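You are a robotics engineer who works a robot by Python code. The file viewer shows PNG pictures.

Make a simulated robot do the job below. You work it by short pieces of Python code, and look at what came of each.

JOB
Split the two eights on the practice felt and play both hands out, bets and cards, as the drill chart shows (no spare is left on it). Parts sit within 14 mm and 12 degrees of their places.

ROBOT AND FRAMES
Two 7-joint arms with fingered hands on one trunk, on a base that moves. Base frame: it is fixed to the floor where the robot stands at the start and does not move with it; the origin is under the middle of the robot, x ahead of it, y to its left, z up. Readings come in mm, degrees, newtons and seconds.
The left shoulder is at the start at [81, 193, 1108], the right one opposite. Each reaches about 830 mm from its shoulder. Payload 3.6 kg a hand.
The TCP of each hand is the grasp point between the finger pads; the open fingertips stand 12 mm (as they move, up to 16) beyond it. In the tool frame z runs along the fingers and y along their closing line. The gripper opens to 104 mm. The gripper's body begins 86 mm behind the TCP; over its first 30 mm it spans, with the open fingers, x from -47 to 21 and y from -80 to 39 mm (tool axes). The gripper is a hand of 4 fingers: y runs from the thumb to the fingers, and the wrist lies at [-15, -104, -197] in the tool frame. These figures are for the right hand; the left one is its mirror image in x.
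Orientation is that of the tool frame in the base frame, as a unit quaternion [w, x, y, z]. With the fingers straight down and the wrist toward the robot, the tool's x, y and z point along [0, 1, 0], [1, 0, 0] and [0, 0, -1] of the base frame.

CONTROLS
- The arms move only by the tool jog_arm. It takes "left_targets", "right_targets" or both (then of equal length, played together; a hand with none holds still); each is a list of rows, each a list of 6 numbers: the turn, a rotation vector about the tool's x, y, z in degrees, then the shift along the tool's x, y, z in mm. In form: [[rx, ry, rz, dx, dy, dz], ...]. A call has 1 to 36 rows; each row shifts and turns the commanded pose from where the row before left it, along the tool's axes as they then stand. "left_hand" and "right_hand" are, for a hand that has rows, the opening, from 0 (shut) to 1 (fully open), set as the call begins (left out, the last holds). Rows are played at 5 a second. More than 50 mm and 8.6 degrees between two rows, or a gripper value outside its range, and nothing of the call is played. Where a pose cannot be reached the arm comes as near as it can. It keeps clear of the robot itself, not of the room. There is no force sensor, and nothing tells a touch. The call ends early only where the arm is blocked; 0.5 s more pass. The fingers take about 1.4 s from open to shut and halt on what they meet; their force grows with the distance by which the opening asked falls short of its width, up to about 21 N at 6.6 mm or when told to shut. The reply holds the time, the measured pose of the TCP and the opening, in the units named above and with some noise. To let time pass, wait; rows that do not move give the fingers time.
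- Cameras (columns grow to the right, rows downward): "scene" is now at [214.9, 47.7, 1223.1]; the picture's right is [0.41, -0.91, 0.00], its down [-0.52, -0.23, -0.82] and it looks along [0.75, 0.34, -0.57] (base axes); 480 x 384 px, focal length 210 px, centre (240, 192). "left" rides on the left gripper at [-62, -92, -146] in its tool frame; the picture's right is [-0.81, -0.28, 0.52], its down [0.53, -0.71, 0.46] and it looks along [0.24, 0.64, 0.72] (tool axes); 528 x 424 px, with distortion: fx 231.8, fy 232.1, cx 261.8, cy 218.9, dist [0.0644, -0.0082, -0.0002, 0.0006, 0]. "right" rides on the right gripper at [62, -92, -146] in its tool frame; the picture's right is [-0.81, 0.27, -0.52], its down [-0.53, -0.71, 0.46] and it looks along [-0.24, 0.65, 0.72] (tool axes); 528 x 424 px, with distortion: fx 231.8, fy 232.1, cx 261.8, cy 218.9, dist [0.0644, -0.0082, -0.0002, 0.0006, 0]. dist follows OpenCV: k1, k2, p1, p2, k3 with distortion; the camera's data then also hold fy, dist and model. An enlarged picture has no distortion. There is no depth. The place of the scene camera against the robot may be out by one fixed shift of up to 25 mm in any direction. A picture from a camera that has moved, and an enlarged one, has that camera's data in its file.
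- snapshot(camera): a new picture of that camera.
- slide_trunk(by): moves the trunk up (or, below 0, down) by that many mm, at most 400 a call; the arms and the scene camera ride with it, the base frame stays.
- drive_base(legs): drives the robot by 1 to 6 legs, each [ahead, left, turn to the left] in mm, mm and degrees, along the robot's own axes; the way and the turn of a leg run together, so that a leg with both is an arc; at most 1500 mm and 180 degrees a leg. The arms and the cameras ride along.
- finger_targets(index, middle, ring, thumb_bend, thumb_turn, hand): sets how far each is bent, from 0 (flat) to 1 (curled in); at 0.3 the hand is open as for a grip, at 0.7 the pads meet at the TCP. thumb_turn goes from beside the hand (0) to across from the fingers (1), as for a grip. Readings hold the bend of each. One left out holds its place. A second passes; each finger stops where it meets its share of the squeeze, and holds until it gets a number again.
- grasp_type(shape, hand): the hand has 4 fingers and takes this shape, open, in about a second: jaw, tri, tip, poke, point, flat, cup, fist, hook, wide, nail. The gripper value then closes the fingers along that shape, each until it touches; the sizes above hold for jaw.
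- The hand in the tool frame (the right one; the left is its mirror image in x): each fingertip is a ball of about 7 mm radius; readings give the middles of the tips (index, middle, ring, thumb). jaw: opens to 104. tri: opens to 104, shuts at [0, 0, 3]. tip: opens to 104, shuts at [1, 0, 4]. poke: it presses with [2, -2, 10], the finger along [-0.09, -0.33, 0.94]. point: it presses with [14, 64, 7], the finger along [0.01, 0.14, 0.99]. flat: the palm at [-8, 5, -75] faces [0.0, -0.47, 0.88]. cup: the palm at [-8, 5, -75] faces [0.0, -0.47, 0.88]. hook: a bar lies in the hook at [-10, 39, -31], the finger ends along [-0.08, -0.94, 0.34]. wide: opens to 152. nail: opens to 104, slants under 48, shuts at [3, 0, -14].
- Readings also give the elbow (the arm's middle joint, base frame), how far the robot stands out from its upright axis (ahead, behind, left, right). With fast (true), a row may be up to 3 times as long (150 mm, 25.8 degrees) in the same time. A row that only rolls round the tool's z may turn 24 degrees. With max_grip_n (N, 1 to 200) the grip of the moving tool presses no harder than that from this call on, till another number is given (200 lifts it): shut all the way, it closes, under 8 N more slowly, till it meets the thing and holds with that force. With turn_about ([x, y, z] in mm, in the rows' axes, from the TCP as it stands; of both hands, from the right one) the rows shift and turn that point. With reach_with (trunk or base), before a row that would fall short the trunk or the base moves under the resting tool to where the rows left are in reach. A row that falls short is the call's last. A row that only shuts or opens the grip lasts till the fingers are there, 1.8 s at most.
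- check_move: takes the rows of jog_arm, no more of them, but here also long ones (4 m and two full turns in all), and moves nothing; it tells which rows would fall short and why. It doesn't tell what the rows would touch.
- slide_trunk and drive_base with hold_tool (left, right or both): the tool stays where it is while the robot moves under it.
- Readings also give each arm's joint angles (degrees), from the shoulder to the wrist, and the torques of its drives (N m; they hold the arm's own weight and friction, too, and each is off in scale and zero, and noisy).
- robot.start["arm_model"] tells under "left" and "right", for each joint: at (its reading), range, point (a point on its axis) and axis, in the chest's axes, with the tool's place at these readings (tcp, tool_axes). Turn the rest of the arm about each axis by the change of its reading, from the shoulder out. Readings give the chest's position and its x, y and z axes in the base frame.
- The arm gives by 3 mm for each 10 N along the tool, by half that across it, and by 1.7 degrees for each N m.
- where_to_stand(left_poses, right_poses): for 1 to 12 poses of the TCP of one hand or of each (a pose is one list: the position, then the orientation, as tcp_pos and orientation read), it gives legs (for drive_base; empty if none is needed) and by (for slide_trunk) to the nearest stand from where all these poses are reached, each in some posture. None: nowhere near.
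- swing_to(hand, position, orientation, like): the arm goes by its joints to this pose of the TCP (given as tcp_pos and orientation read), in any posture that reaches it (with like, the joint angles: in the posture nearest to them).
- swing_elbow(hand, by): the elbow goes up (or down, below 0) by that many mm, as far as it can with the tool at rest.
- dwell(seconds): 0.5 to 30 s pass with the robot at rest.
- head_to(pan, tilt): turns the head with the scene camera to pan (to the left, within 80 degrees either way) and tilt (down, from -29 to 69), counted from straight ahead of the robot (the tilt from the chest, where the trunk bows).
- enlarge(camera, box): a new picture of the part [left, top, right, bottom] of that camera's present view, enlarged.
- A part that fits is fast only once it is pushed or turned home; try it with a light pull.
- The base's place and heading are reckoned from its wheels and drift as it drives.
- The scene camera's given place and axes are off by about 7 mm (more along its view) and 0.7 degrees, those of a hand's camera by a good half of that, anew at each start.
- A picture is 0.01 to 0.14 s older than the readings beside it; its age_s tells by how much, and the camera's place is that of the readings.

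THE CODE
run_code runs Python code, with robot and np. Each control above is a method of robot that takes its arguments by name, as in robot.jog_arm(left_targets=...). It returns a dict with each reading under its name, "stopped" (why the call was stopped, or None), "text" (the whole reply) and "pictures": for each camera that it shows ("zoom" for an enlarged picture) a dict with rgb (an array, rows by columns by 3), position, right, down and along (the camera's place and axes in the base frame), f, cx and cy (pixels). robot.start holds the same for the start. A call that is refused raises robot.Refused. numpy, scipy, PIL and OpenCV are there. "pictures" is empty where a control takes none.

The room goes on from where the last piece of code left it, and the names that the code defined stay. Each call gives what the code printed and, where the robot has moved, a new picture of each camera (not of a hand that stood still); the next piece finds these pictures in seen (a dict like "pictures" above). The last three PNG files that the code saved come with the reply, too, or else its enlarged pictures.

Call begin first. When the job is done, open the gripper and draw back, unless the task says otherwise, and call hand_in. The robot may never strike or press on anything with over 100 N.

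Request:
begin()

```text
The code runs in /workdir/runs/start0.
time_s: 0.0
left_tcp_pos: [427.1, 388.6, 1058.4]
left_orientation: [0.0, 0.707, 0.708, 0.0]
left_opening: 103.8
left_shape: jaw
left_bend: [0.3, 0.3, 0.3, 0.3, 0.97]
left_fingertips: [[-6.0, 57.6, 3.0], [10.7, 59.1, 4.0], [28.3, 60.6, -0.1], [-1.0, -59.1, 2.5]]
left_joint angles: [47.7, 80.9, 22.0, 119.3, 82.7, -94.3, 25.7]
left_joint torques: [5.25, 12.58, 6.27, 0.56, -0.25, 0.55, 0.08]
left_elbow: [116.3, 502.6, 1076.1]
right_tcp_pos: [407.5, -352.1, 1088.3]
right_orientation: [-0.001, 0.708, 0.706, 0.001]
right_opening: 103.5
right_shape: jaw
right_bend: [0.3, 0.3, 0.3, 0.3, 0.97]
right_fingertips: [[5.9, 58.2, 3.2], [-11.1, 59.2, 4.0], [-28.5, 58.6, -0.2], [-0.3, -58.7, 2.6]]
right_joint angles: [87.5, 90.0, -16.5, 123.9, -89.0, 91.5, -145.9]
right_joint torques: [4.77, 6.45, 5.37, -1.86, -0.41, -0.63, 0.05]
right_elbow: [104.9, -505.9, 1125.0]
trunk travel left (down, up): [-339.0, 197.0]
robot x, y, heading: [-2.9, 1.2, -0.1]
stands out: [504.0, 276.0, 570.0, 569.0]
chest position: [63.7, 0.4, 1118.2]
chest axes: [[0.8461, 0.0, -0.5331], [0.0, 1.0, 0.0], [0.5331, 0.0, 0.8461]]
head pan, tilt: [24.4, 34.6]
at 0 s; pictures: scene, right, left
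```

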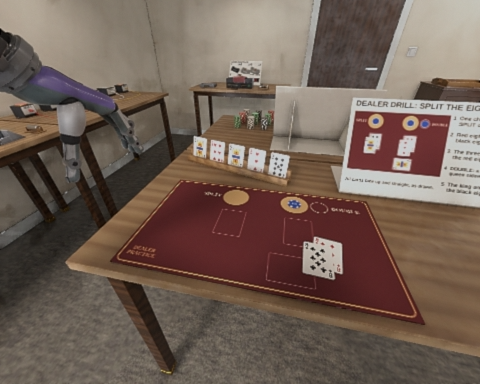

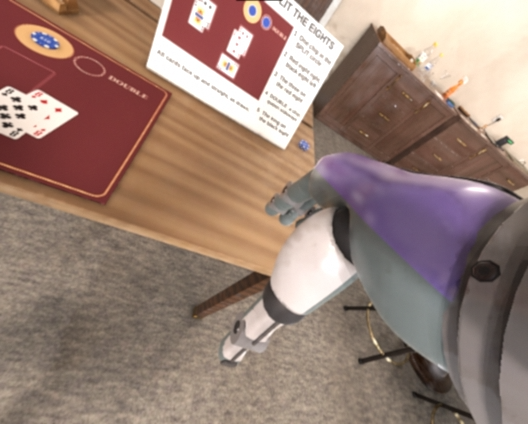

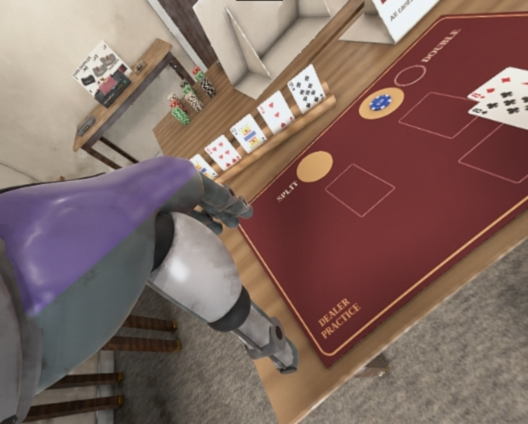

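```python
import cv2, json
from PIL import Image
print(robot.start.keys())
print(robot.start['arm_model'])
print({k:v for k,v in robot.start['pictures']['scene'].items() if k!='rgb'})
r=robot.head_to(pan=-5,tilt=28)
print(r['text'])
s=robot.snapshot(camera='scene')
print(s['text'])
```

```text
dict_keys(['stopped', 'text', 'time_s', 'left_tcp_pos', 'left_orientation', 'left_opening', 'left_shape', 'left_bend', 'left_fingertips', 'left_joint angles', 'left_joint torques', 'left_elbow', 'right_tcp_pos', 'right_orientation', 'right_opening', 'right_shape', 'right_bend', 'right_fingertips', 'right_joint angles', 'right_joint torques', 'right_elbow', 'trunk travel left (down, up)', 'robot x, y, heading', 'stands out', 'chest position', 'chest axes', 'head pan, tilt', 'pictures', 'arm_model'])
{'left': {'at': [47.67, 80.86, 21.97, 119.34, 82.68, -94.3, 25.68], 'range': [[-66.0, 170.0], [-23.0, 147.0], [-147.0, 147.0], [2.0, 144.0], [-164.0, 164.0], [-115.0, 115.0], [-172.0, 172.0]], 'point': [[20.0, 124.6, 0.0], [20.0, 192.6, 0.0], [31.0, 285.0, -10.0], [66.9, 502.4, -6.1], [97.8, 488.5, 84.4], [146.6, 403.9, 254.2], [198.0, 403.9, 234.6]], 'axis': [[0.0, -1.0, 0.0], [0.6734, 0.0, 0.7392], [-0.1174, -0.9873, 0.107], [0.9288, -0.1473, -0.3401], [-0.2489, 0.432, -0.8669], [-0.1539, -0.9013, -0.4049], [-0.9348, 0.0002, 0.355]], 'slides': [False, False, False, False, False, False, False], 'tcp': [340.1, 388.9, 142.9], 'tool_axes': [[0.0001, 1.0, -0.0003], [0.8462, 0.0001, 0.5329], [0.5329, -0.0003, -0.8462]]}, 'right': {'at': [87.54, 89.95, -16.53, 123.91, -89.03, 91.48, -145.93], 'range': [[-66.0, 170.0], [-23.0, 147.0], [-147.0, 147.0], [2.0, 144.0], [-164.0, 164.0], [-115.0, 115.0], [-172.0, 172.0]], 'point': [[20.0, -124.6, 0.0], [20.0, -192.6, 0.0], [20.1, -286.2, 0.0], [29.7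, -504.6, 27.6], [59.9, -477.4, 115.3], [112.7, -368.1, 269.0], [164.1, -368.0, 249.5]], 'axis': [[0.0, -1.0, 0.0], [-0.043, 0.0, -0.9991], [0.0008, -1.0, 0.0], [-0.9456, -0.0008, 0.3254], [0.2696, 0.5581, 0.7847], [-0.1982, 0.8296, -0.5219], [0.9351, 0.0004, -0.3544]], 'slides': [False, False, False, False, False, False, False], 'tcp': [306.3, -352.9, 157.9], 'tool_axes': [[0.0004, 1.0, 0.0023], [0.8458, -0.0016, 0.5335], [0.5335, 0.0017, -0.8458]]}}
{'position': array([ 214.9,   47.7, 1223.1]), 'right': array([ 0.4128, -0.9108,  0.    ]), 'down': array([-0.5173, -0.2345, -0.823 ]), 'along': array([ 0.7496,  0.3398, -0.568 ]), 'f': 210.2, 'cx': 240.0, 'cy': 192.0, 'age_s': 0.025}
time_s: 1.3
left_tcp_pos: [427.1, 388.6, 1058.4]
left_orientation: [0.0, 0.707, 0.708, 0.0]
left_opening: 103.8
left_shape: jaw
left_bend: [0.3, 0.3, 0.3, 0.3, 0.97]
left_fingertips: [[-6.0, 57.6, 3.0], [10.7, 59.1, 4.0], [28.3, 60.6, -0.1], [-1.0, -59.1, 2.5]]
left_joint angles: [47.7, 80.9, 22.0, 119.3, 82.7, -94.3, 25.7]
left_joint torques: [5.17, 12.66, 6.24, 0.52, -0.24, 0.57, 0.06]
left_elbow: [116.3, 502.6, 1076.1]
right_tcp_pos: [407.5, -352.1, 1088.3]
right_orientation: [-0.001, 0.708, 0.706, 0.001]
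right_opening: 103.5
right_shape: jaw
right_bend: [0.3, 0.3, 0.3, 0.3, 0.97]
right_fingertips: [[5.9, 58.2, 3.2], [-11.1, 59.2, 4.0], [-28.5, 58.6, -0.2], [-0.3, -58.7, 2.6]]
right_joint angles: [87.5, 90.0, -16.5, 123.9, -89.0, 91.5, -145.9]
right_joint torques: [4.64, 6.46, 5.43, -1.77, -0.41, -0.64, 0.06]
right_elbow: [104.9, -505.9, 1125.0]
trunk travel left (down, up): [-339.0, 197.0]
robot x, y, heading: [-2.9, 1.2, -0.1]
stands out: [504.0, 276.0, 570.0, 569.0]
chest position: [63.7, 0.4, 1118.2]
chest axes: [[0.8461, 0.0, -0.5331], [0.0, 1.0, 0.0], [0.5331, 0.0, 0.8461]]
head pan, tilt: [-4.9, 28.0]
taken
at 1 s; pictures: scene
```

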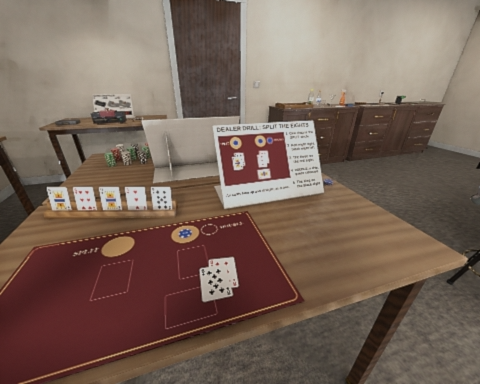

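```python
def enl(cam,box,name=None):
    r=robot.enlarge(camera=cam,box=box)
    p=r['pictures']['zoom']
    if name: Image.fromarray(p['rgb']).save(name+'.png')
    return p
z1=enl('scene',[205,110,335,214],'a')
z2=enl('scene',[35,135,185,235],'b')
z3=enl('scene',[140,210,280,330],'c')
print({k:v for k,v in z1.items() if k!='rgb'}, z1['rgb'].shape)
```

```text
{'position': array([ 229.7,  -10.3, 1236.6]), 'right': array([-0.0855, -0.9963,  0.    ]), 'down': array([-0.4682,  0.0402, -0.8827]), 'along': array([ 0.8795, -0.0755, -0.47  ]), 'f': 776.2, 'cx': 129.2, 'cy': 302.8, 'age_s': 0.026} (384, 480, 3)
at 1 s; pictures: a.png, b.png, c.png
```

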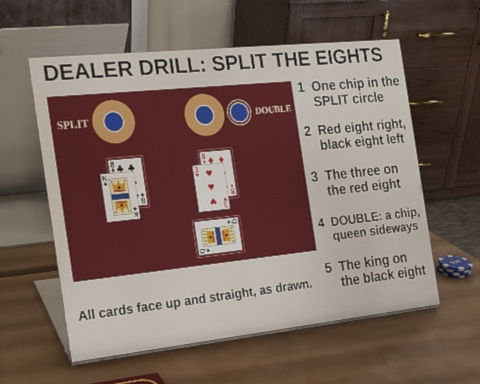

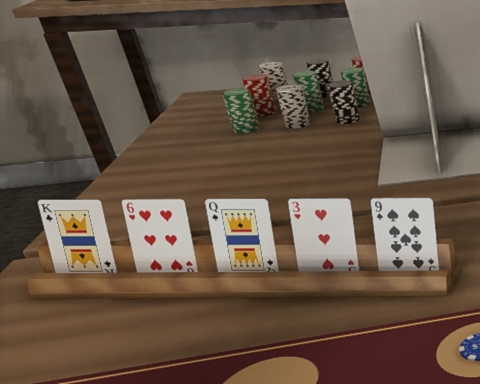

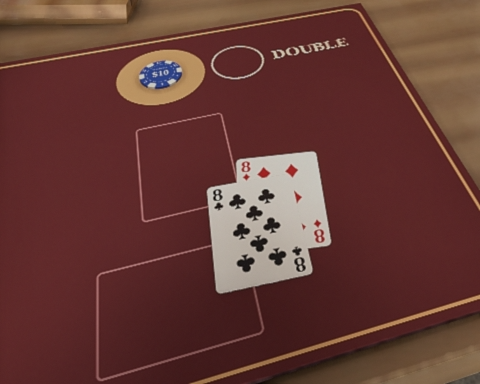

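```python
z1=enl('scene',[215,128,295,192],'a')
z2=enl('scene',[300,160,380,224],'b')
z3=enl('scene',[85,130,165,194],'c')
```

```text
at 1 s; pictures: a.png, b.png, c.png
```

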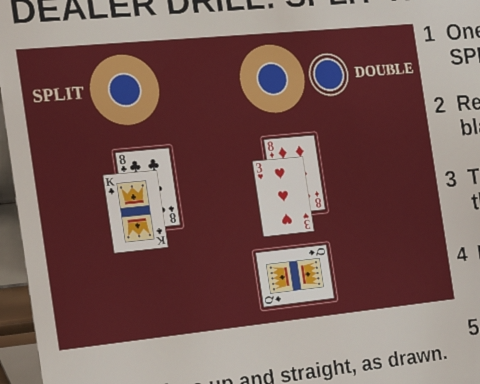

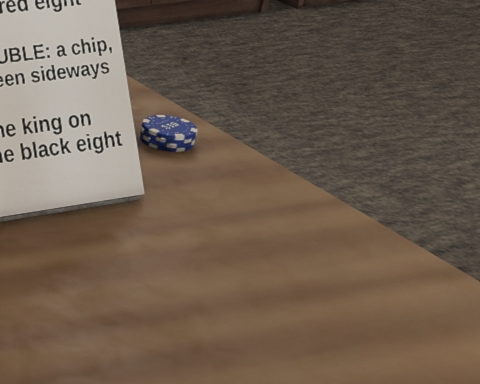

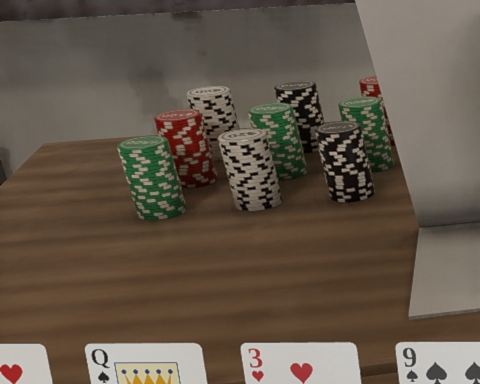

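```python
from scipy.spatial.transform import Rotation as Rot
np.set_printoptions(precision=2,suppress=True,linewidth=150)
def ray(p,u,v):
    if 'dist' in p and p['dist'] is not None:
        K=np.array([[p['f'],0,p['cx']],[0,p.get('fy',p['f']),p['cy']],[0,0,1.]])
        x,y=cv2.undistortPoints(np.array([[[u,v]]],float),K,np.array(p['dist'],float))[0,0]
    else:
        x=(u-p['cx'])/p['f']; y=(v-p['cy'])/p.get('fy',p['f'])
    d=x*np.array(p['right'])+y*np.array(p['down'])+np.array(p['along'])
    return np.array(p['position'],float), d/np.linalg.norm(d)
def onz(p,u,v,z):
    o,d=ray(p,u,v); return o+d*(z-o[2])/d[2]
def proj(p,X):
    X=np.atleast_2d(np.array(X,float))-np.array(p['position'])
    x=X@p['right']; y=X@p['down']; z=X@p['along']
    x=x/z;y=y/z
    if 'dist' in p and p['dist'] is not None:
        k1,k2,p1,p2,k3=p['dist']; r2=x*x+y*y; f=1+k1*r2+k2*r2**2+k3*r2**3
        x,y=x*f+2*p1*x*y+p2*(r2+2*x*x), y*f+p1*(r2+2*y*y)+2*p2*x*y
    return np.stack([x*p['f']+p['cx'],y*p.get('fy',p['f'])+p['cy']],-1)
def tri(obs):
    A=np.zeros((3,3));b=np.zeros(3);R=[]
    for p,u,v in obs:
        o,d=ray(p,u,v);M=np.eye(3)-np.outer(d,d);A+=M;b+=M@o;R.append((o,M))
    X=np.linalg.solve(A,b)
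    return X,[round(float(np.linalg.norm(M@(X-o))),1) for o,M in R]
S=robot.start['pictures']
for c in S: print(c,{k:v for k,v in S[c].items() if k!='rgb'})
print(tri([(S['scene'],294,204),(S['left'],381,102),(S['right'],45,41)]))
print(tri([(S['left'],381,102),(S['right'],45,41)]))
print(tri([(S['scene'],319,208),(S['left'],410,76),(S['right'],88,67)]))
print(tri([(S['left'],410,76),(S['right'],88,67)]))
print(tri([(S['scene'],424,324),(S['right'],105,204)]))
print(tri([(S['scene'],110,261),(S['left'],329,367)]))
print(tri([(z2,168,127),(S['right'],304,144)]))
```

```text
scene {'position': array([ 214.9,   47.7, 1223.1]), 'right': array([ 0.41, -0.91,  0.  ]), 'down': array([-0.52, -0.23, -0.82]), 'along': array([ 0.75,  0.34, -0.57]), 'f': 210.2, 'cx': 240.0, 'cy': 192.0, 'age_s': 0.025}
right {'position': array([ 314. , -289.4, 1235.7]), 'right': array([ 0.27, -0.81,  0.52]), 'down': array([-0.71, -0.53, -0.46]), 'along': array([ 0.65, -0.25, -0.72]), 'f': 231.8, 'cx': 261.8, 'cy': 218.9, 'fy': 232.1, 'dist': array([ 0.06, -0.01, -0.  ,  0.  ,  0.  ]), 'model': 'radial', 'age_s': 0.024}
left {'position': array([ 336.4,  326.9, 1204. ]), 'right': array([-0.27, -0.81, -0.52]), 'down': array([-0.71,  0.53, -0.45]), 'along': array([ 0.64,  0.25, -0.73]), 'f': 231.8, 'cx': 261.8, 'cy': 218.9, 'fy': 232.1, 'dist': array([ 0.06, -0.01, -0.  ,  0.  ,  0.  ]), 'model': 'radial', 'age_s': 0.043}
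(array([757.75, 115.19, 824.1 ]), [8.1, 5.3, 4.1])
(array([758.4 , 119.54, 826.19]), [1.7, 1.7])
(array([771.67,  44.46, 822.28]), [10.6, 7.3, 5.4])
(array([773.01,  50.64, 823.71]), [2.6, 2.6])
(array([ 502.65, -167.8 ,  837.05]), [6.7, 6.7])
(array([374.13, 443.86, 819.81]), [3.4, 3.4])
(array([1025.57, -461.46,  854.58]), [6.6, 6.6])
at 1 s; pictures: none, as the robot has not moved
```

```python
def ortho(p,xr,yr,z,s=1.0,grid=100,name=None):
    xs=np.arange(xr[1],xr[0],-1/s); ys=np.arange(yr[1],yr[0],-1/s)
    X,Y=np.meshgrid(xs,ys,indexing='ij')
    P=np.stack([X.ravel(),Y.ravel(),np.full(X.size,z)],-1)
    uv=proj(p,P).reshape(X.shape+(2,)).astype(np.float32)
    bad=((P-p['position'])@p['along']).reshape(X.shape)<1
    uv[bad]=-10
    im=cv2.remap(np.ascontiguousarray(p['rgb']),uv[...,0]-0.5,uv[...,1]-0.5,cv2.INTER_CUBIC)
    if grid:
        ov=im.copy()
        for x in np.arange(np.ceil(xr[0]/grid)*grid,xr[1],grid):
            r=int(round((xr[1]-x)*s)); cv2.line(ov,(0,r),(im.shape[1],r),(0,255,255),1)
        for y in np.arange(np.ceil(yr[0]/grid)*grid,yr[1],grid):
            c=int(round((yr[1]-y)*s)); cv2.line(ov,(c,0),(c,im.shape[0]),(0,255,255),1)
        im=cv2.addWeighted(ov,0.35,im,0.65,0)
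        for x in np.arange(np.ceil(xr[0]/grid)*grid,xr[1],grid):
            r=int(round((xr[1]-x)*s)); cv2.putText(im,str(int(x)),(2,r-2),0,0.4,(255,255,0),1)
        for y in np.arange(np.ceil(yr[0]/grid)*grid,yr[1],grid):
            c=int(round((yr[1]-y)*s)); cv2.putText(im,str(int(y)),(c+2,12),0,0.4,(255,255,0),1)
    if name: Image.fromarray(im).save(name+'.png')
    return im
sc=robot.snapshot(camera='scene')['pictures']['scene']
ortho(sc,(250,1500),(-800,800),826,0.6,100,'a')
ortho(S['scene'],(250,1500),(-800,800),826,0.6,100,'b')
```

```text
at 1 s; pictures: a.png, b.png
```

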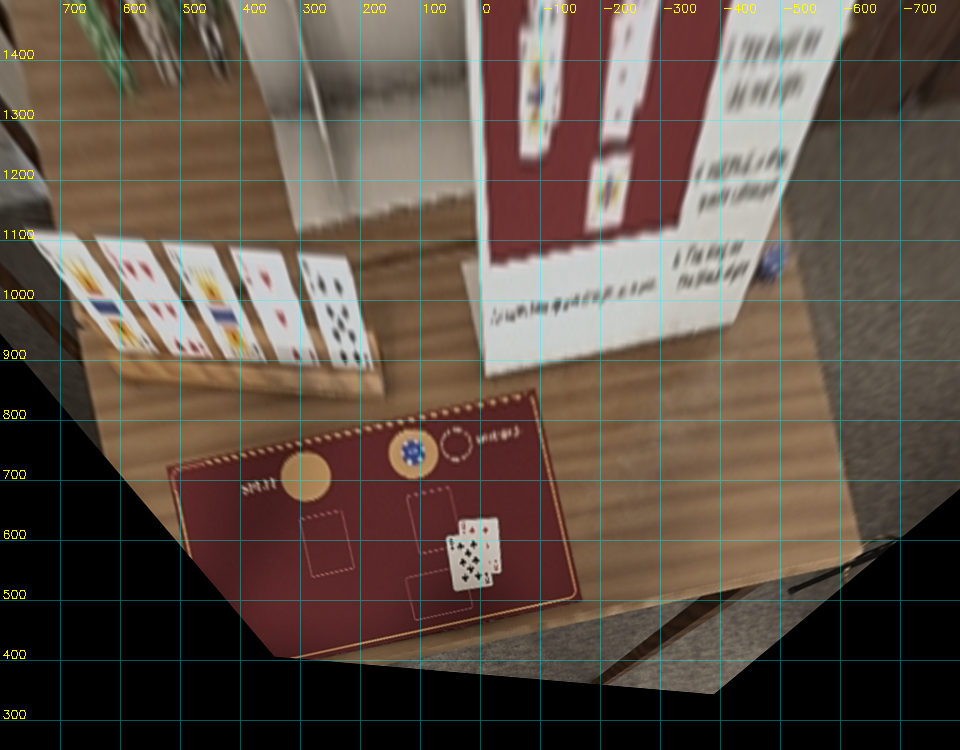

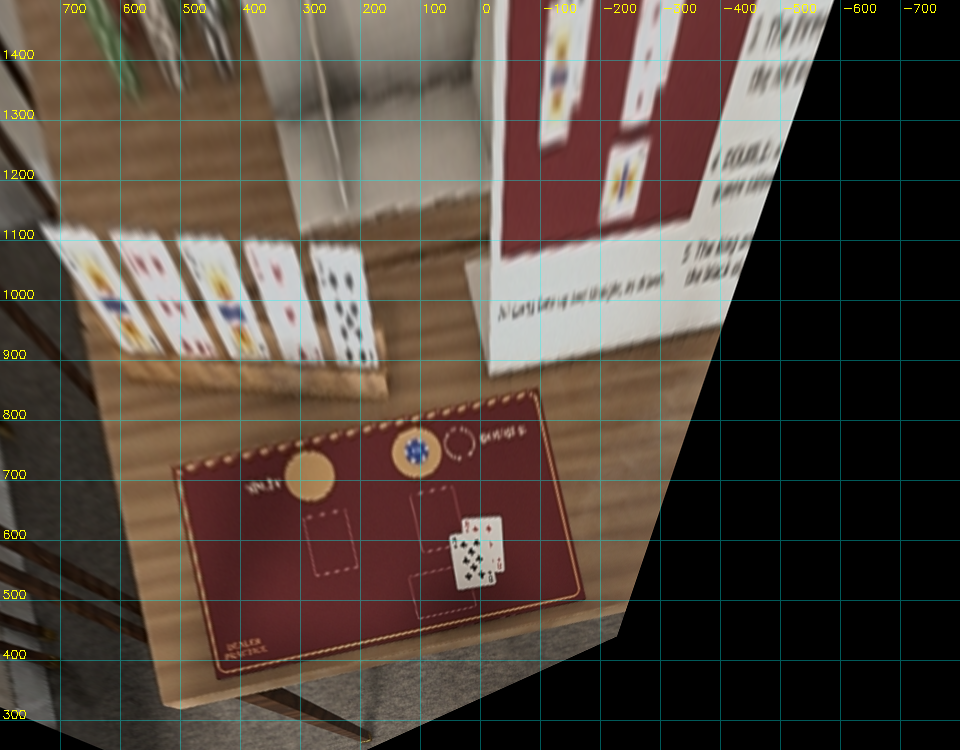

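```python
def look(pan,tilt,name=None):
    robot.head_to(pan=pan,tilt=tilt)
    p=robot.snapshot(camera='scene')['pictures']['scene']
    if name: Image.fromarray(p['rgb']).resize((960,768),Image.BICUBIC).save(name+'.png')
    return p
pa=look(-60,35,'a')
pb=look(0,69,'b')
pc=look(65,40,'c')
```

```text
at 6 s; pictures: scene, a.png, b.png, c.png
```

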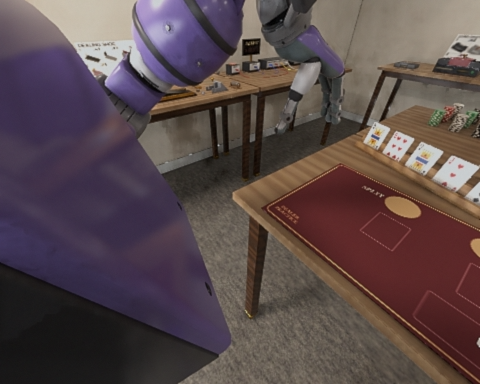

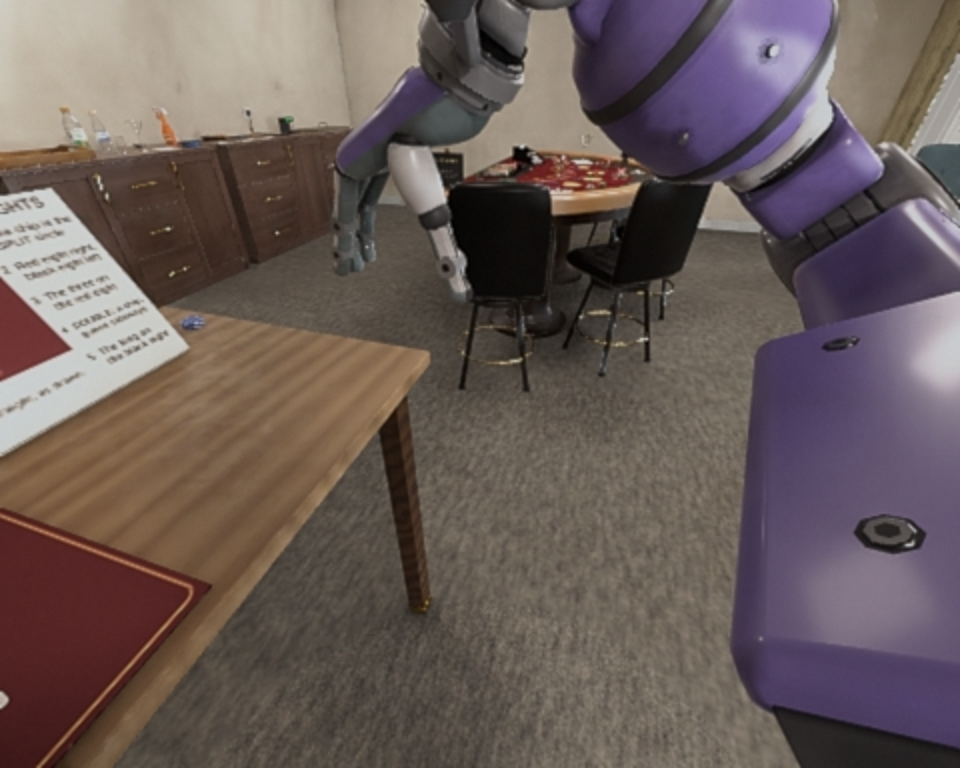

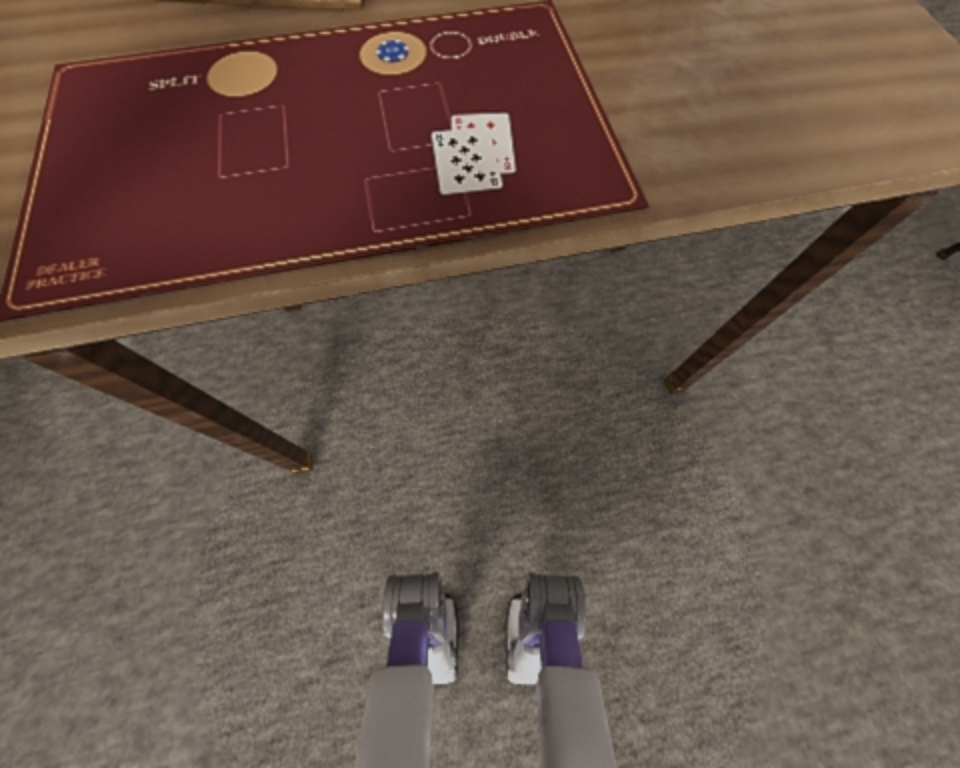

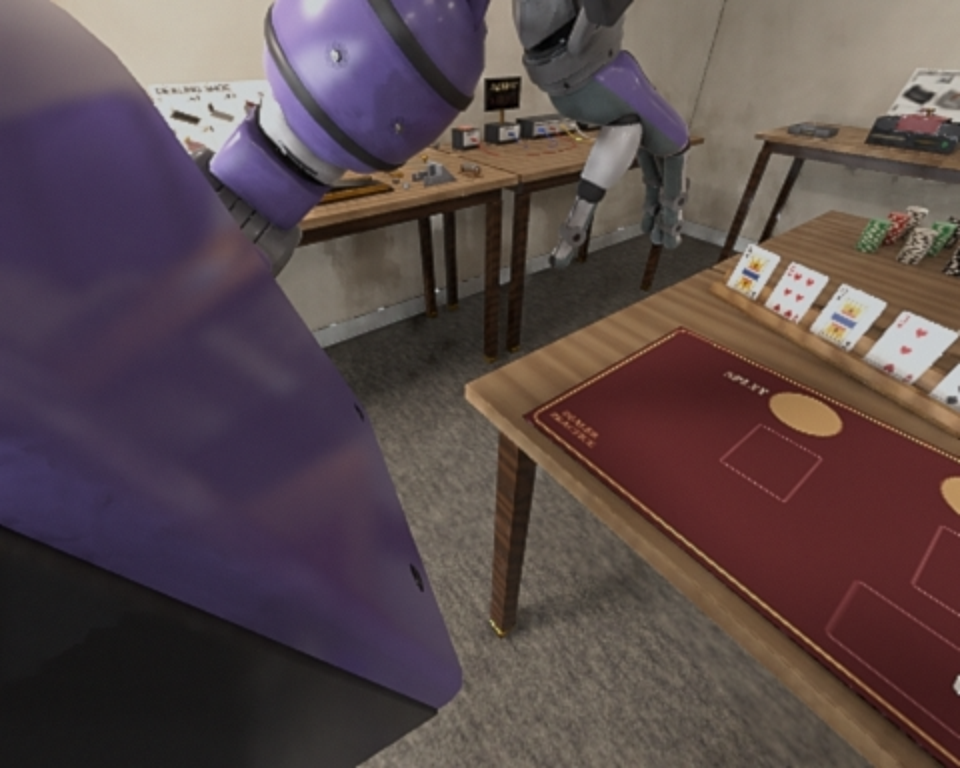

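```python
for uv in [(462,388),(528,390),(602,375),(420,612),(245,268),(165,305)]:
    print(uv,onz(pa,uv[0]/2,uv[1]/2,0))
print('corner',onz(pa,430/2,352/2,823))
ST={}
def upd(r):
    for k,v in r.items():
        if k not in('pictures','text'): ST[k]=v
    return r
upd(robot.dwell(seconds=0.5))
def q2R(q): return Rot.from_quat([q[1],q[2],q[3],q[0]]).as_matrix()
def R2q(R):
    q=Rot.from_matrix(R).as_quat(); return [float(q[3]),float(q[0]),float(q[1]),float(q[2])]
def pose(h): return np.array(ST[h+'_tcp_pos'],float), q2R(ST[h+'_orientation'])
RD=np.array([[0,1,0],[1,0,0],[0,0,-1.]]).T
def Rz(a): return Rot.from_euler('z',a,degrees=True).as_matrix()
def Ry(a): return Rot.from_euler('y',a,degrees=True).as_matrix()
def Rx(a): return Rot.from_euler('x',a,degrees=True).as_matrix()
def Rdown(yaw=0,pitch=0,roll=0):
    # pitch>0: fingers point more forward (away from the wrist side)
    return Rz(yaw)@Ry(-pitch)@Rx(roll)@RD
def rows_between(p0,R0,p1,R1,step=40,astep=7,nmin=1):
    rv=Rot.from_matrix(R0.T@R1).as_rotvec()
    n=int(max(nmin,np.ceil(np.linalg.norm(p1-p0)/step),np.ceil(np.degrees(np.linalg.norm(rv))/astep)))
    rows=[];R=R0.copy();dR=Rot.from_rotvec(rv/n).as_matrix()
    for i in range(n):
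        d=R.T@((p1-p0)/n)
        rows.append([float(x) for x in list(np.degrees(rv/n))+list(d)])
        R=R@dR
    return rows
def jog(h,rows,opening=None,**kw):
    r=None
    for i in range(0,len(rows),36):
        a={h+'_targets':rows[i:i+36]}
        if opening is not None: a[h+'_hand']=opening
        r=upd(robot.jog_arm(**a,**kw))
        if r['stopped']: print('STOPPED',r['stopped']); break
    return r
def goto(h,p,R=None,step=40,astep=7,opening=None,fix=True,verbose=True,**kw):
    p0,R0=pose(h); p=np.array(p,float)
    if R is None: R=R0
    r=jog(h,rows_between(p0,R0,p,R,step,astep),opening,**kw)
    p1,R1=pose(h); e=p1-p; ea=np.degrees(np.linalg.norm(Rot.from_matrix(R.T@R1).as_rotvec()))
    if fix and not r['stopped'] and (np.linalg.norm(e)>0.8 or ea>0.5) and np.linalg.norm(e)<30:
        if verbose: print(' pre-fix err',e,round(ea,2))
        r=jog(h,rows_between(p1,R1,p,R,step,astep))
        p1,R1=pose(h); e=p1-p; ea=np.degrees(np.linalg.norm(Rot.from_matrix(R.T@R1).as_rotvec()))
    if verbose: print(h,'at',p1,'err',e,round(ea,2),'joints',ST[h+'_joint angles'])
    return r
def check(h,p,R):
    p0,R0=pose(h)
    r=robot.check_move(**{h+'_targets':rows_between(p0,R0,np.array(p,float),R,60,12)})
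    return r['text']
robot.head_to(pan=5,tilt=45)
print(check('right',[520,-120,1000],Rdown(12)))
```

```text
(462, 388) [ 1099.55 -1534.28     0.  ]
(528, 390) [  806.84 -1683.62     0.  ]
(602, 375) [  528.17 -1999.01     0.  ]
(420, 612) [ 620.32 -541.7     0.  ]
(245, 268) [ 3582.19 -2089.16     0.  ]
(165, 305) [ 3402.38 -1343.99     0.  ]
corner [ 584.11 -636.04  823.  ]
every row is in reach
right fingertips at the last pose, as now bent (base frame): [[575.0, -103.0, 997.0], [579.0, -119.0, 996.0], [583.0, -136.0, 1000.0], [462.0, -133.0, 998.0]]
at 9 s; pictures: scene
```

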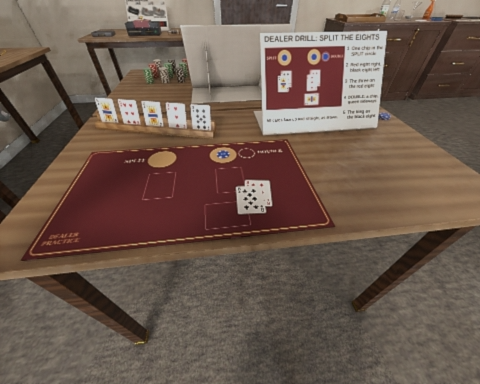

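```python
r=upd(robot.drive_base(legs=[[0,0,12.6]]))
print(r['text'])
goto('right',[520,-20,1000],Rdown(12.6))
```

```text
time_s: 9.7
left_tcp_pos: [332.4, 473.3, 1057.3]
left_orientation: [0.001, 0.624, 0.781, 0.0]
left_opening: 103.8
left_shape: jaw
left_bend: [0.3, 0.3, 0.3, 0.3, 0.97]
left_fingertips: [[-6.0, 57.6, 3.0], [10.7, 59.1, 4.0], [28.3, 60.6, -0.1], [-1.0, -59.1, 2.5]]
left_joint angles: [47.7, 80.6, 22.1, 119.3, 82.6, -94.4, 25.6]
left_joint torques: [4.83, 13.04, 5.92, 0.64, -0.19, 0.6, 0.09]
left_elbow: [5.5, 514.7, 1077.8]
right_tcp_pos: [474.9, -254.8, 1089.5]
right_orientation: [0.0, 0.625, 0.781, 0.0]
right_opening: 103.5
right_shape: jaw
right_bend: [0.3, 0.3, 0.3, 0.3, 0.97]
right_fingertips: [[5.9, 58.2, 3.2], [-11.1, 59.2, 4.0], [-28.5, 58.6, -0.2], [-0.3, -58.7, 2.6]]
right_joint angles: [87.6, 89.8, -16.5, 123.9, -89.1, 91.7, -145.9]
right_joint torques: [5.02, 7.09, 5.74, -1.65, -0.43, -0.68, 0.06]
right_elbow: [210.6, -469.3, 1126.1]
trunk travel left (down, up): [-339.0, 197.0]
robot x, y, heading: [-0.4, 0.1, 12.9]
stands out: [504.0, 276.0, 571.0, 569.0]
chest position: [62.2, 14.9, 1118.1]
chest axes: [[0.8255, 0.1854, -0.5331], [-0.2193, 0.9757, -0.0002], [0.52, 0.1171, 0.8461]]
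head pan, tilt: [5.1, 45.0]
 pre-fix err [0.1 2.5 0.6] 0.1
right at [519.4 -22.3 999.1] err [-0.6 -2.3 -0.9] 0.23 joints [110.1, 45.5, -56.5, 124.4, -120.2, 102.9, -114.6]
at 12 s; pictures: scene, right, left
```

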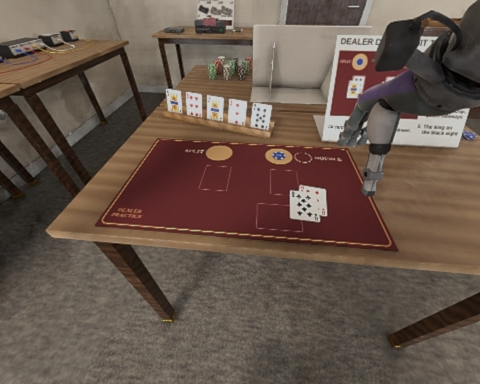

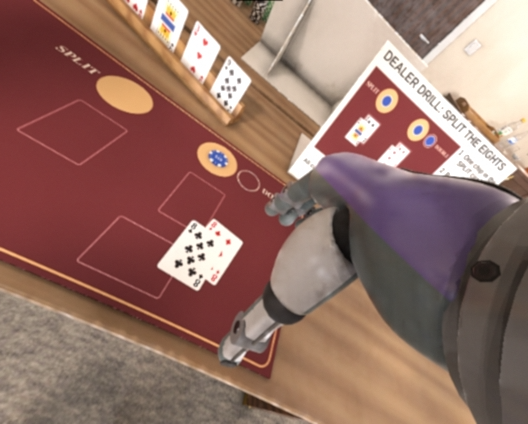

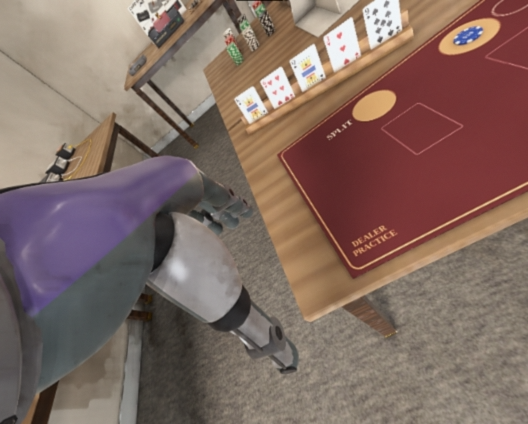

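```python
W={'R':Rz(-12.6),'t':np.zeros(3)}
def rawpose(h): return np.array(ST[h+'_tcp_pos'],float), q2R(ST[h+'_orientation'])
def pose(h):
    p,R=rawpose(h); return W['R']@p+W['t'], W['R']@R
def tobase(p,R): return W['R'].T@(np.array(p,float)-W['t']), W['R'].T@R
CAL={'left':np.zeros(6),'right':np.zeros(6),'scene':np.zeros(6)}
def camfix(p,cal):
    # cal: rotvec(deg), shift(mm) in the camera's own axes
    q=dict(p); C=np.array([p['right'],p['down'],p['along']],float).T
    u,_,vt=np.linalg.svd(C); C=u@vt
    q['position']=np.array(p['position'],float)+C@cal[3:6]
    C=C@Rot.from_rotvec(np.radians(cal[:3])).as_matrix()
    q['right'],q['down'],q['along']=C.T
    return q
def towork(p,cam):
    q=dict(p); q['cam']=cam
    q['position']=W['R']@np.array(p['position'],float)+W['t']
    for k in('right','down','along'): q[k]=W['R']@np.array(p[k],float)
    raw=q
    q=camfix(q,CAL[cam]); q['raw']=raw
    return q
def snap(cam,name=None,sc=1):
    p=towork(robot.snapshot(camera=cam)['pictures'][cam],cam)
    if name:
        im=Image.fromarray(p['rgb']); im.resize((int(im.width*sc),int(im.height*sc)),Image.BICUBIC).save(name+'.png')
    return p
def enl(cam,box,name=None,sc=1):
    p=towork(robot.enlarge(camera=cam,box=[int(round(b)) for b in box])['pictures']['zoom'],cam)
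    if name:
        im=Image.fromarray(p['rgb']); im.resize((int(im.width*sc),int(im.height*sc)),Image.BICUBIC).save(name+'.png')
    return p
def settle(t=0.5): return upd(robot.dwell(seconds=t))
def goto(h,p,R=None,step=40,astep=7,opening=None,fix=True,verbose=True,tol=0.6,**kw):
    p0,R0=pose(h); p=np.array(p,float)
    if R is None: R=R0
    r=jog(h,rows_between(p0,R0,p,R,step,astep),opening,**kw)
    def err():
        p1,R1=pose(h); return p1,R1,p1-p,np.degrees(np.linalg.norm(Rot.from_matrix(R.T@R1).as_rotvec()))
    settle()
    p1,R1,e,ea=err()
    if fix and not r['stopped'] and (np.linalg.norm(e)>tol or ea>0.5) and np.linalg.norm(e)<30:
        if verbose: print(' pre-fix err',e,round(ea,2))
        r=jog(h,rows_between(p1,R1,p,R,step,astep)); settle()
        p1,R1,e,ea=err()
    if verbose: print(h,'at',p1,'err',e,round(ea,2),'joints',ST[h+'_joint angles'])
    return r
views=[]
settle(); print(pose('right')[0])
for p,R in [([500,-130,1000],Rdown(0)),([500,-60,930],Rdown(0)),([540,-60,900],Rdown(20,-15)),([520,0,960],Rdown(-25,0)),([560,20,930],Rdown(45,0)),([560,-120,900],Rdown(0,-20,0))]:
    print(check('right',p,R).split('\n')[0])
    goto('right',p,R)
    views.append(snap('right'))
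im=np.vstack([np.hstack([v['rgb'] for v in views[:3]]),np.hstack([v['rgb'] for v in views[3:6]])])
Image.fromarray(im).save('a.png')
```

```text
[ 502.17 -134.89  999.4 ]
every row is in reach
 pre-fix err [-0.72  0.06 -0.9 ] 0.16
right at [ 499.29 -131.28 1001.  ] err [-0.71 -1.28  1.  ] 0.45 joints [111.4, 45.0, -58.6, 124.6, -120.2, 102.9, -113.2]
every row is in reach
 pre-fix err [ 1.24  2.57 -0.6 ] 0.12
right at [498.33 -61.28 928.4 ] err [-1.67 -1.28 -1.6 ] 0.15 joints [105.5, 34.9, -67.9, 123.7, -132.5, 101.3, -104.3]
every row is in reach
 pre-fix err [1.29 0.18 0.6 ] 0.26
right at [540.8  -60.63 900.3 ] err [ 0.8  -0.63  0.3 ] 0.52 joints [107.0, 31.2, -68.0, 100.1, -116.1, 90.1, -137.4]
every row is in reach
 pre-fix err [-1.37  0.17  0.8 ] 0.43
right at [520.1   -1.49 960.4 ] err [ 0.1  -1.49  0.4 ] 0.26 joints [123.0, 16.8, -82.4, 106.0, -122.8, 110.6, -74.5]
every row is in reach
 pre-fix err [ 0.12  1.22 -3.2 ] 0.53
right at [559.14  19.6  930.9 ] err [-0.86 -0.4   0.9 ] 0.49 joints [119.9, 29.8, -84.0, 98.5, -106.7, 61.4, -153.4]
every row is in reach
 pre-fix err [ 1.63 -2.36  1.6 ] 0.06
right at [ 558.49 -119.    900.7 ] err [-1.51  1.    0.7 ] 0.12 joints [124.0, 37.5, -89.3, 94.2, -102.9, 82.3, -122.5]
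at 31 s; pictures: scene, right, a.png
```

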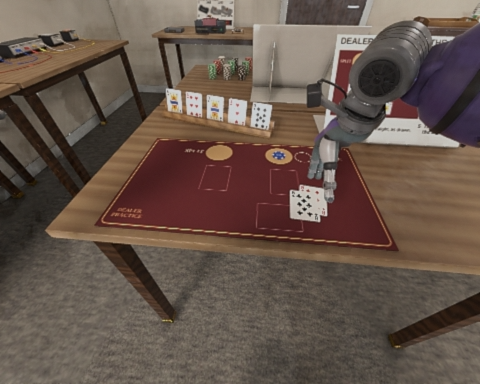

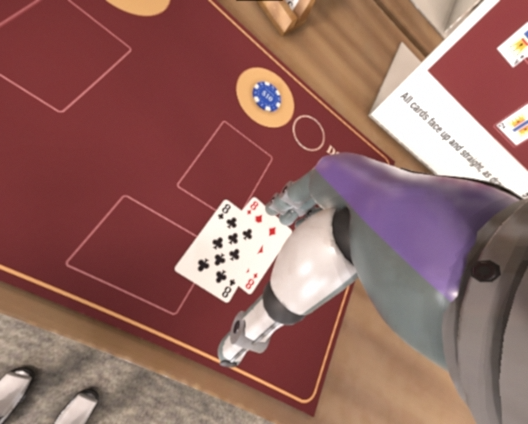

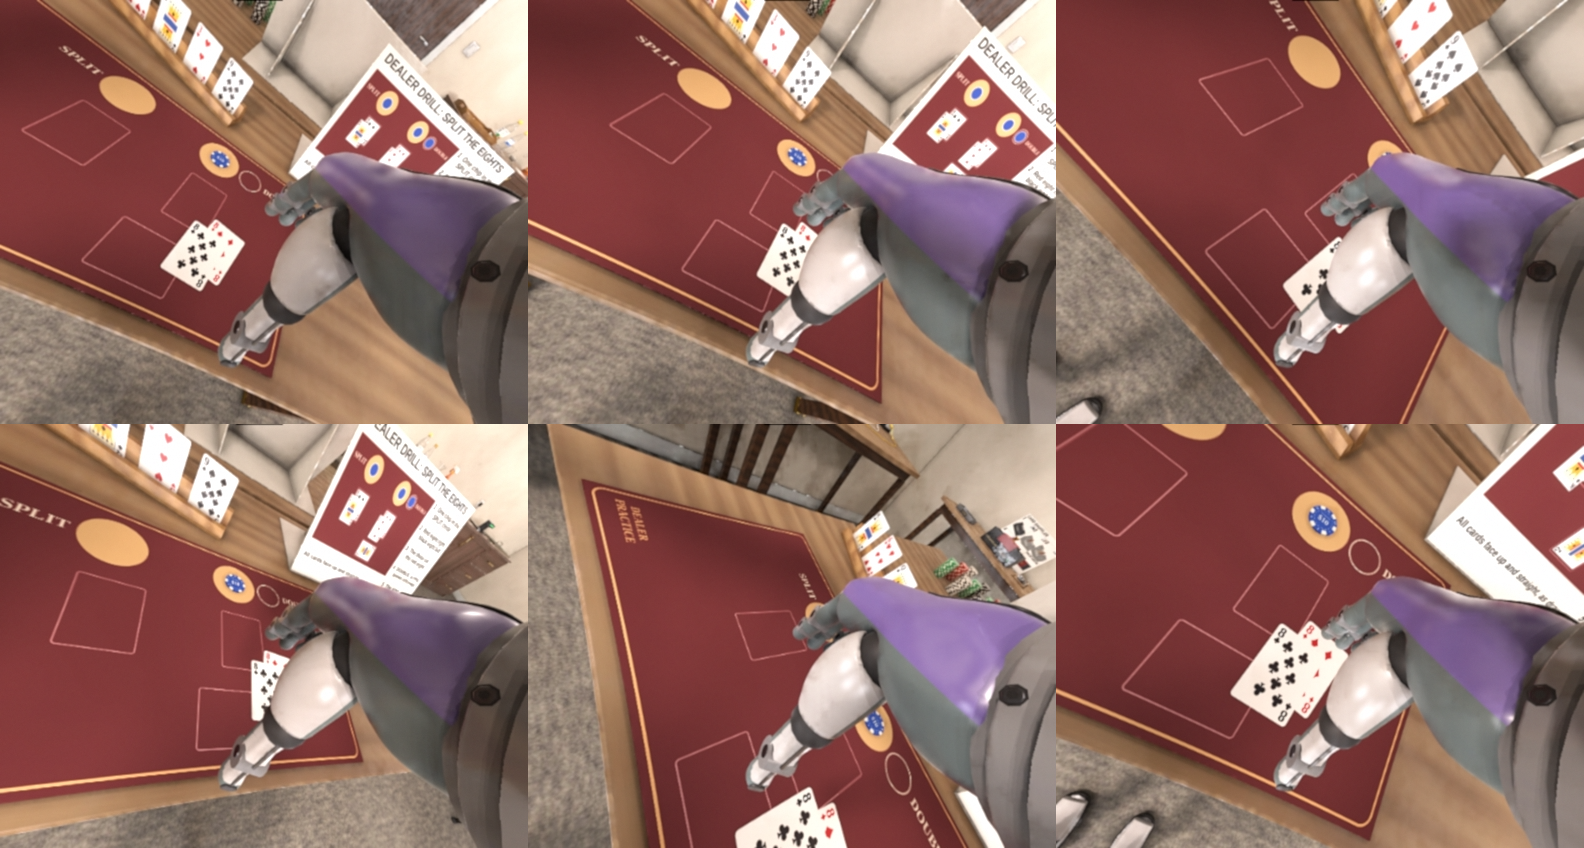

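```python
for i in range(5):
    settle(); print(ST['right_tcp_pos'],ST['right_orientation'],ST['right_joint torques'],ST['chest position'])
goto('right',[560,-200,1000],Rdown(20,-20),fix=False); views.append(snap('right'))
goto('right',[450,-330,1020],Rdown(0),fix=False); views.append(snap('right'))
for p,R in [([480,300,1000],Rdown(0)),([540,260,920],Rdown(-20,-15)),([520,120,950],Rdown(10,0)),([560,130,910],Rdown(-40,0)),([570,80,900],Rdown(-10,-20,0)),([560,200,1000],Rdown(-20,-20))]:
    print(check('left',p,R).split('\n')[0])
    goto('left',p,R,fix=False)
    views.append(snap('left'))
goto('left',[430,380,1020],Rdown(0),fix=False);views.append(snap('left'))
im=np.vstack([np.hstack([v['rgb'] for v in views[8:11]]),np.hstack([v['rgb'] for v in views[11:14]])])
Image.fromarray(im).save('a.png')
```

```text
[571.1, 5.6, 900.8] [-0.109, 0.615, 0.769, -0.136] [14.21, 0.13, 7.17, -0.32, -0.36, -0.31, 0.05] [63.1, 14.4, 1115.1]
[571.1, 5.6, 900.8] [-0.109, 0.615, 0.769, -0.136] [14.06, -0.02, 7.22, -0.39, -0.36, -0.31, 0.04] [63.1, 14.4, 1115.1]
[571.1, 5.6, 900.8] [-0.109, 0.615, 0.769, -0.136] [14.17, -0.12, 7.29, -0.51, -0.34, -0.3, 0.05] [63.1, 14.4, 1115.1]
[571.1, 5.6, 900.8] [-0.109, 0.615, 0.769, -0.136] [14.15, -0.08, 7.07, -0.52, -0.35, -0.31, 0.06] [63.1, 14.4, 1115.1]
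[571.1, 5.6, 900.8] [-0.109, 0.615, 0.769, -0.136] [14.31, 0.04, 7.12, -0.57, -0.38, -0.32, 0.03] [63.1, 14.4, 1115.1]
right at [ 559.51 -200.17  999.5 ] err [-0.49 -0.17 -0.5 ] 0.48 joints [131.6, 46.2, -82.2, 89.4, -91.0, 88.8, -156.1]
right at [ 449.59 -330.23 1017.3 ] err [-0.41 -0.23 -2.7 ] 0.38 joints [133.1, 87.4, -77.6, 126.4, -99.6, 79.7, -140.2]
every row is in reach
left at [ 482.25  300.44 1000.8 ] err [2.25 0.44 0.8 ] 0.13 joints [19.3, 114.0, 19.2, 124.0, 84.4, -54.1, 50.1]
every row is in reach
left at [537.32 258.92 921.3 ] err [-2.68 -1.08  1.3 ] 0.31 joints [-14.2, 131.4, 34.0, 100.5, 108.9, -45.6, 16.3]
every row is in reach
left at [521.03 119.11 945.4 ] err [ 1.03 -0.89 -4.6 ] 0.12 joints [-23.3, 142.5, 56.2, 121.4, 68.2, -67.6, 97.7]
every row is in reach
left at [559.4  130.31 914.8 ] err [-0.6   0.31  4.8 ] 0.37 joints [-33.4, 132.0, 58.4, 105.7, 91.2, -37.7, 18.4]
left hand would fall short: row 3 (row 3: joint 2 at its end (1 is at the shoulder); short by 7.0 mm and 4.0 degrees; another posture of the arm reaches the last pose; with reach_with the robot looks for a place from which the rows are in reach)
left at [568.49  86.16 898.  ] err [-1.51  6.16 -2.  ] 3.91 joints [-55.6, 146.6, 88.2, 91.4, 78.4, -75.8, 46.5]
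every row is in reach
left at [ 558.92  200.61 1000.6 ] err [-1.08  0.61  0.6 ] 0.42 joints [-42.8, 133.5, 88.4, 88.8, 94.0, -83.8, 22.9]
left at [ 431.03  383.   1018.3 ] err [ 1.03  3.   -1.7 ] 0.28 joints [-36.0, 84.9, 92.0, 123.1, 84.0, -78.3, 28.3]
at 50 s; pictures: scene, right, left, a.png
```

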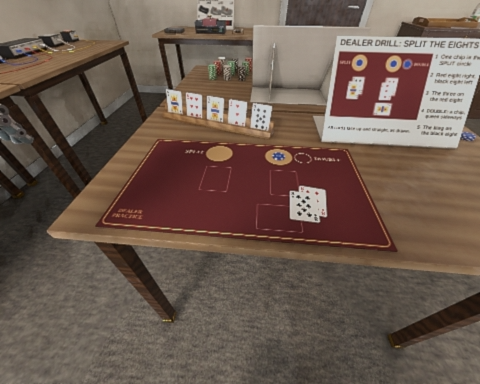

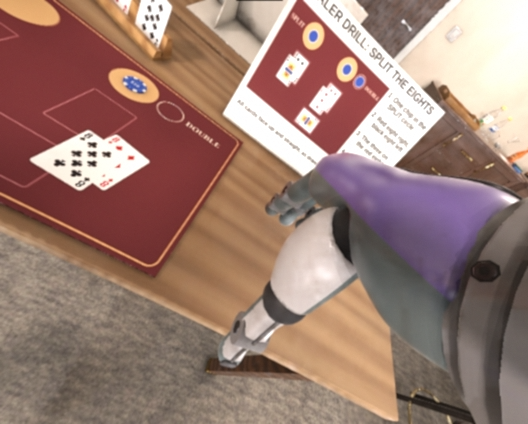

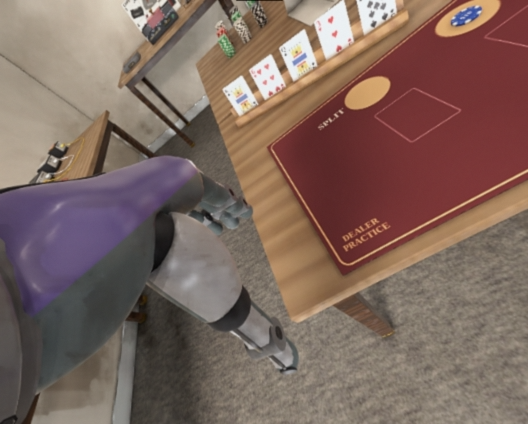

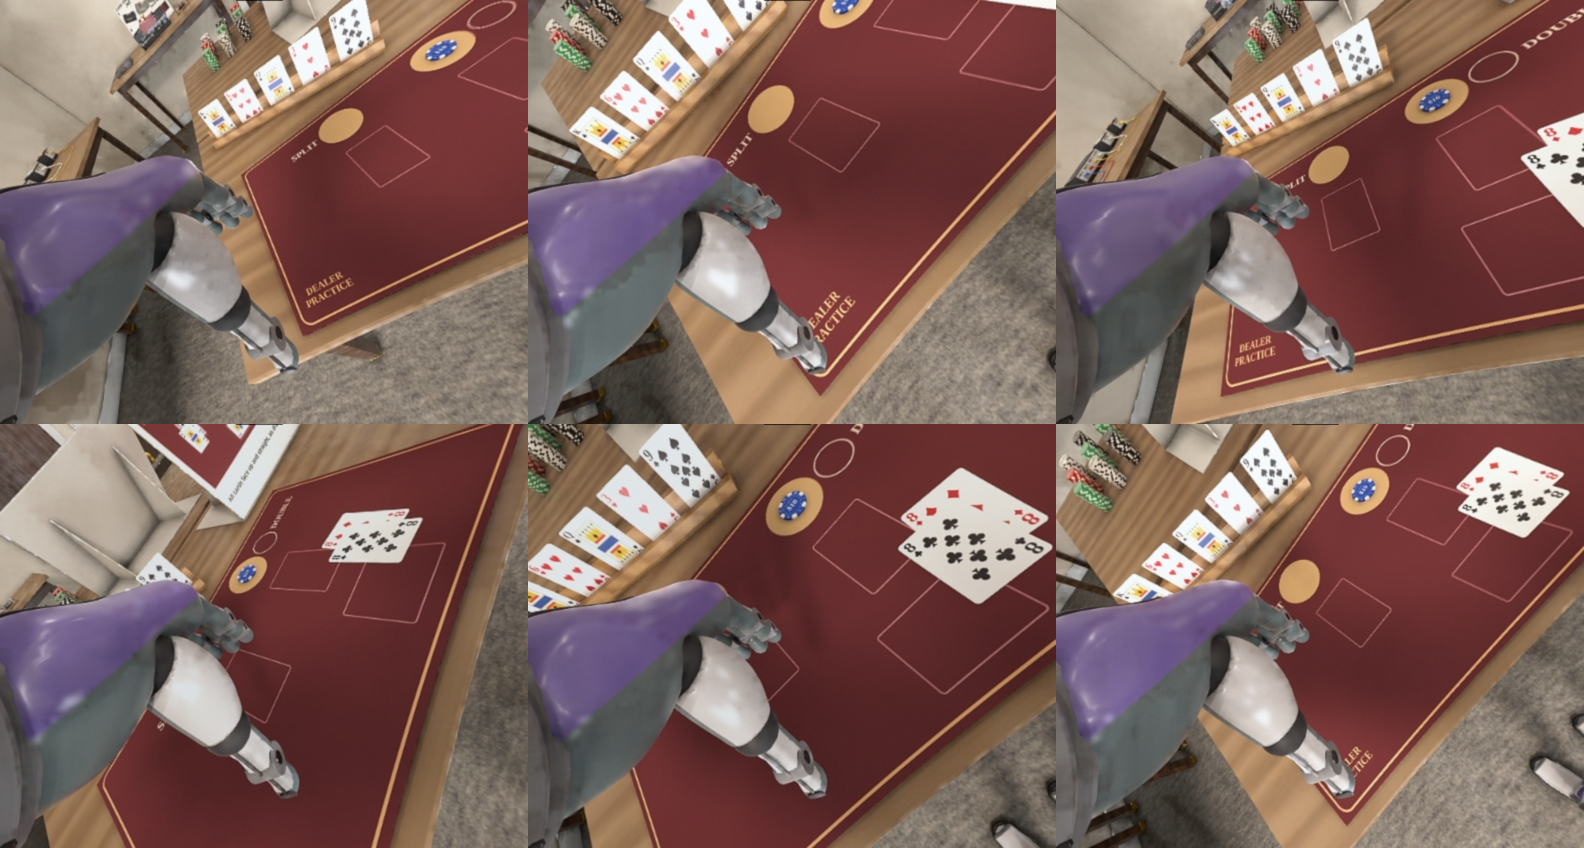

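```python
robot.head_to(pan=0,tilt=50); settle()
def ortho_raw(p,xr,yr,z,s,mask=None):
    nx=int(round((xr[1]-xr[0])*s)); ny=int(round((yr[1]-yr[0])*s))
    xs=xr[1]-np.arange(nx)/s; ys=yr[1]-np.arange(ny)/s
    X,Y=np.meshgrid(xs,ys,indexing='ij')
    P=np.stack([X.ravel(),Y.ravel(),np.full(X.size,float(z))],-1)
    uv=proj(p,P).reshape(X.shape+(2,)).astype(np.float32)-0.5
    D=P-p['position']; zz=D@p['along']
    bad=((zz<1)|(np.linalg.norm(D,axis=1)>2.2*zz)).reshape(X.shape)
    uv[bad]=-10
    im=cv2.remap(np.ascontiguousarray(p['rgb']),uv[...,0],uv[...,1],cv2.INTER_CUBIC,borderMode=cv2.BORDER_REPLICATE)
    H,Wd=p['rgb'].shape[:2]
    ok=(uv[...,0]>1)&(uv[...,0]<Wd-2)&(uv[...,1]>1)&(uv[...,1]<H-2)
    if mask is not None:
        ok&=cv2.remap(mask.astype(np.uint8),uv[...,0],uv[...,1],cv2.INTER_NEAREST)>0
    im[~ok]=0
    return im,ok
def zoomat(cam,X,half,name=None,sc=1,p=None):
    if p is None: p=snap(cam)
    u,v=proj(p['raw'] if False else p,X)[0]
    H,Wd=p['rgb'].shape[:2]; hw=half; hh=half*H/Wd
    u=np.clip(u,hw,Wd-hw); v=np.clip(v,hh,H-hh)
    return enl(cam,[u-hw,v-hh,u+hw,v+hh],name,sc)
sc0=snap('scene')
XR=(430,830);YR=(-300,380);ZF=824
acc=np.zeros((800,1360,3));wt=np.zeros((800,1360))
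scz=[]
for x in (510,720):
    for y in (-190,-40,110,270):
        z=zoomat('scene',[x,y,ZF],60 if x>600 else 70,p=sc0); scz.append(z)
        im,ok=ortho_raw(z,XR,YR,ZF,2); acc+=im*ok[...,None]; wt+=ok
REF=(acc/np.maximum(wt,1)[...,None]).astype(np.uint8)
Image.fromarray(REF).save('a.png')
```

```text
at 52 s; pictures: scene, a.png
```

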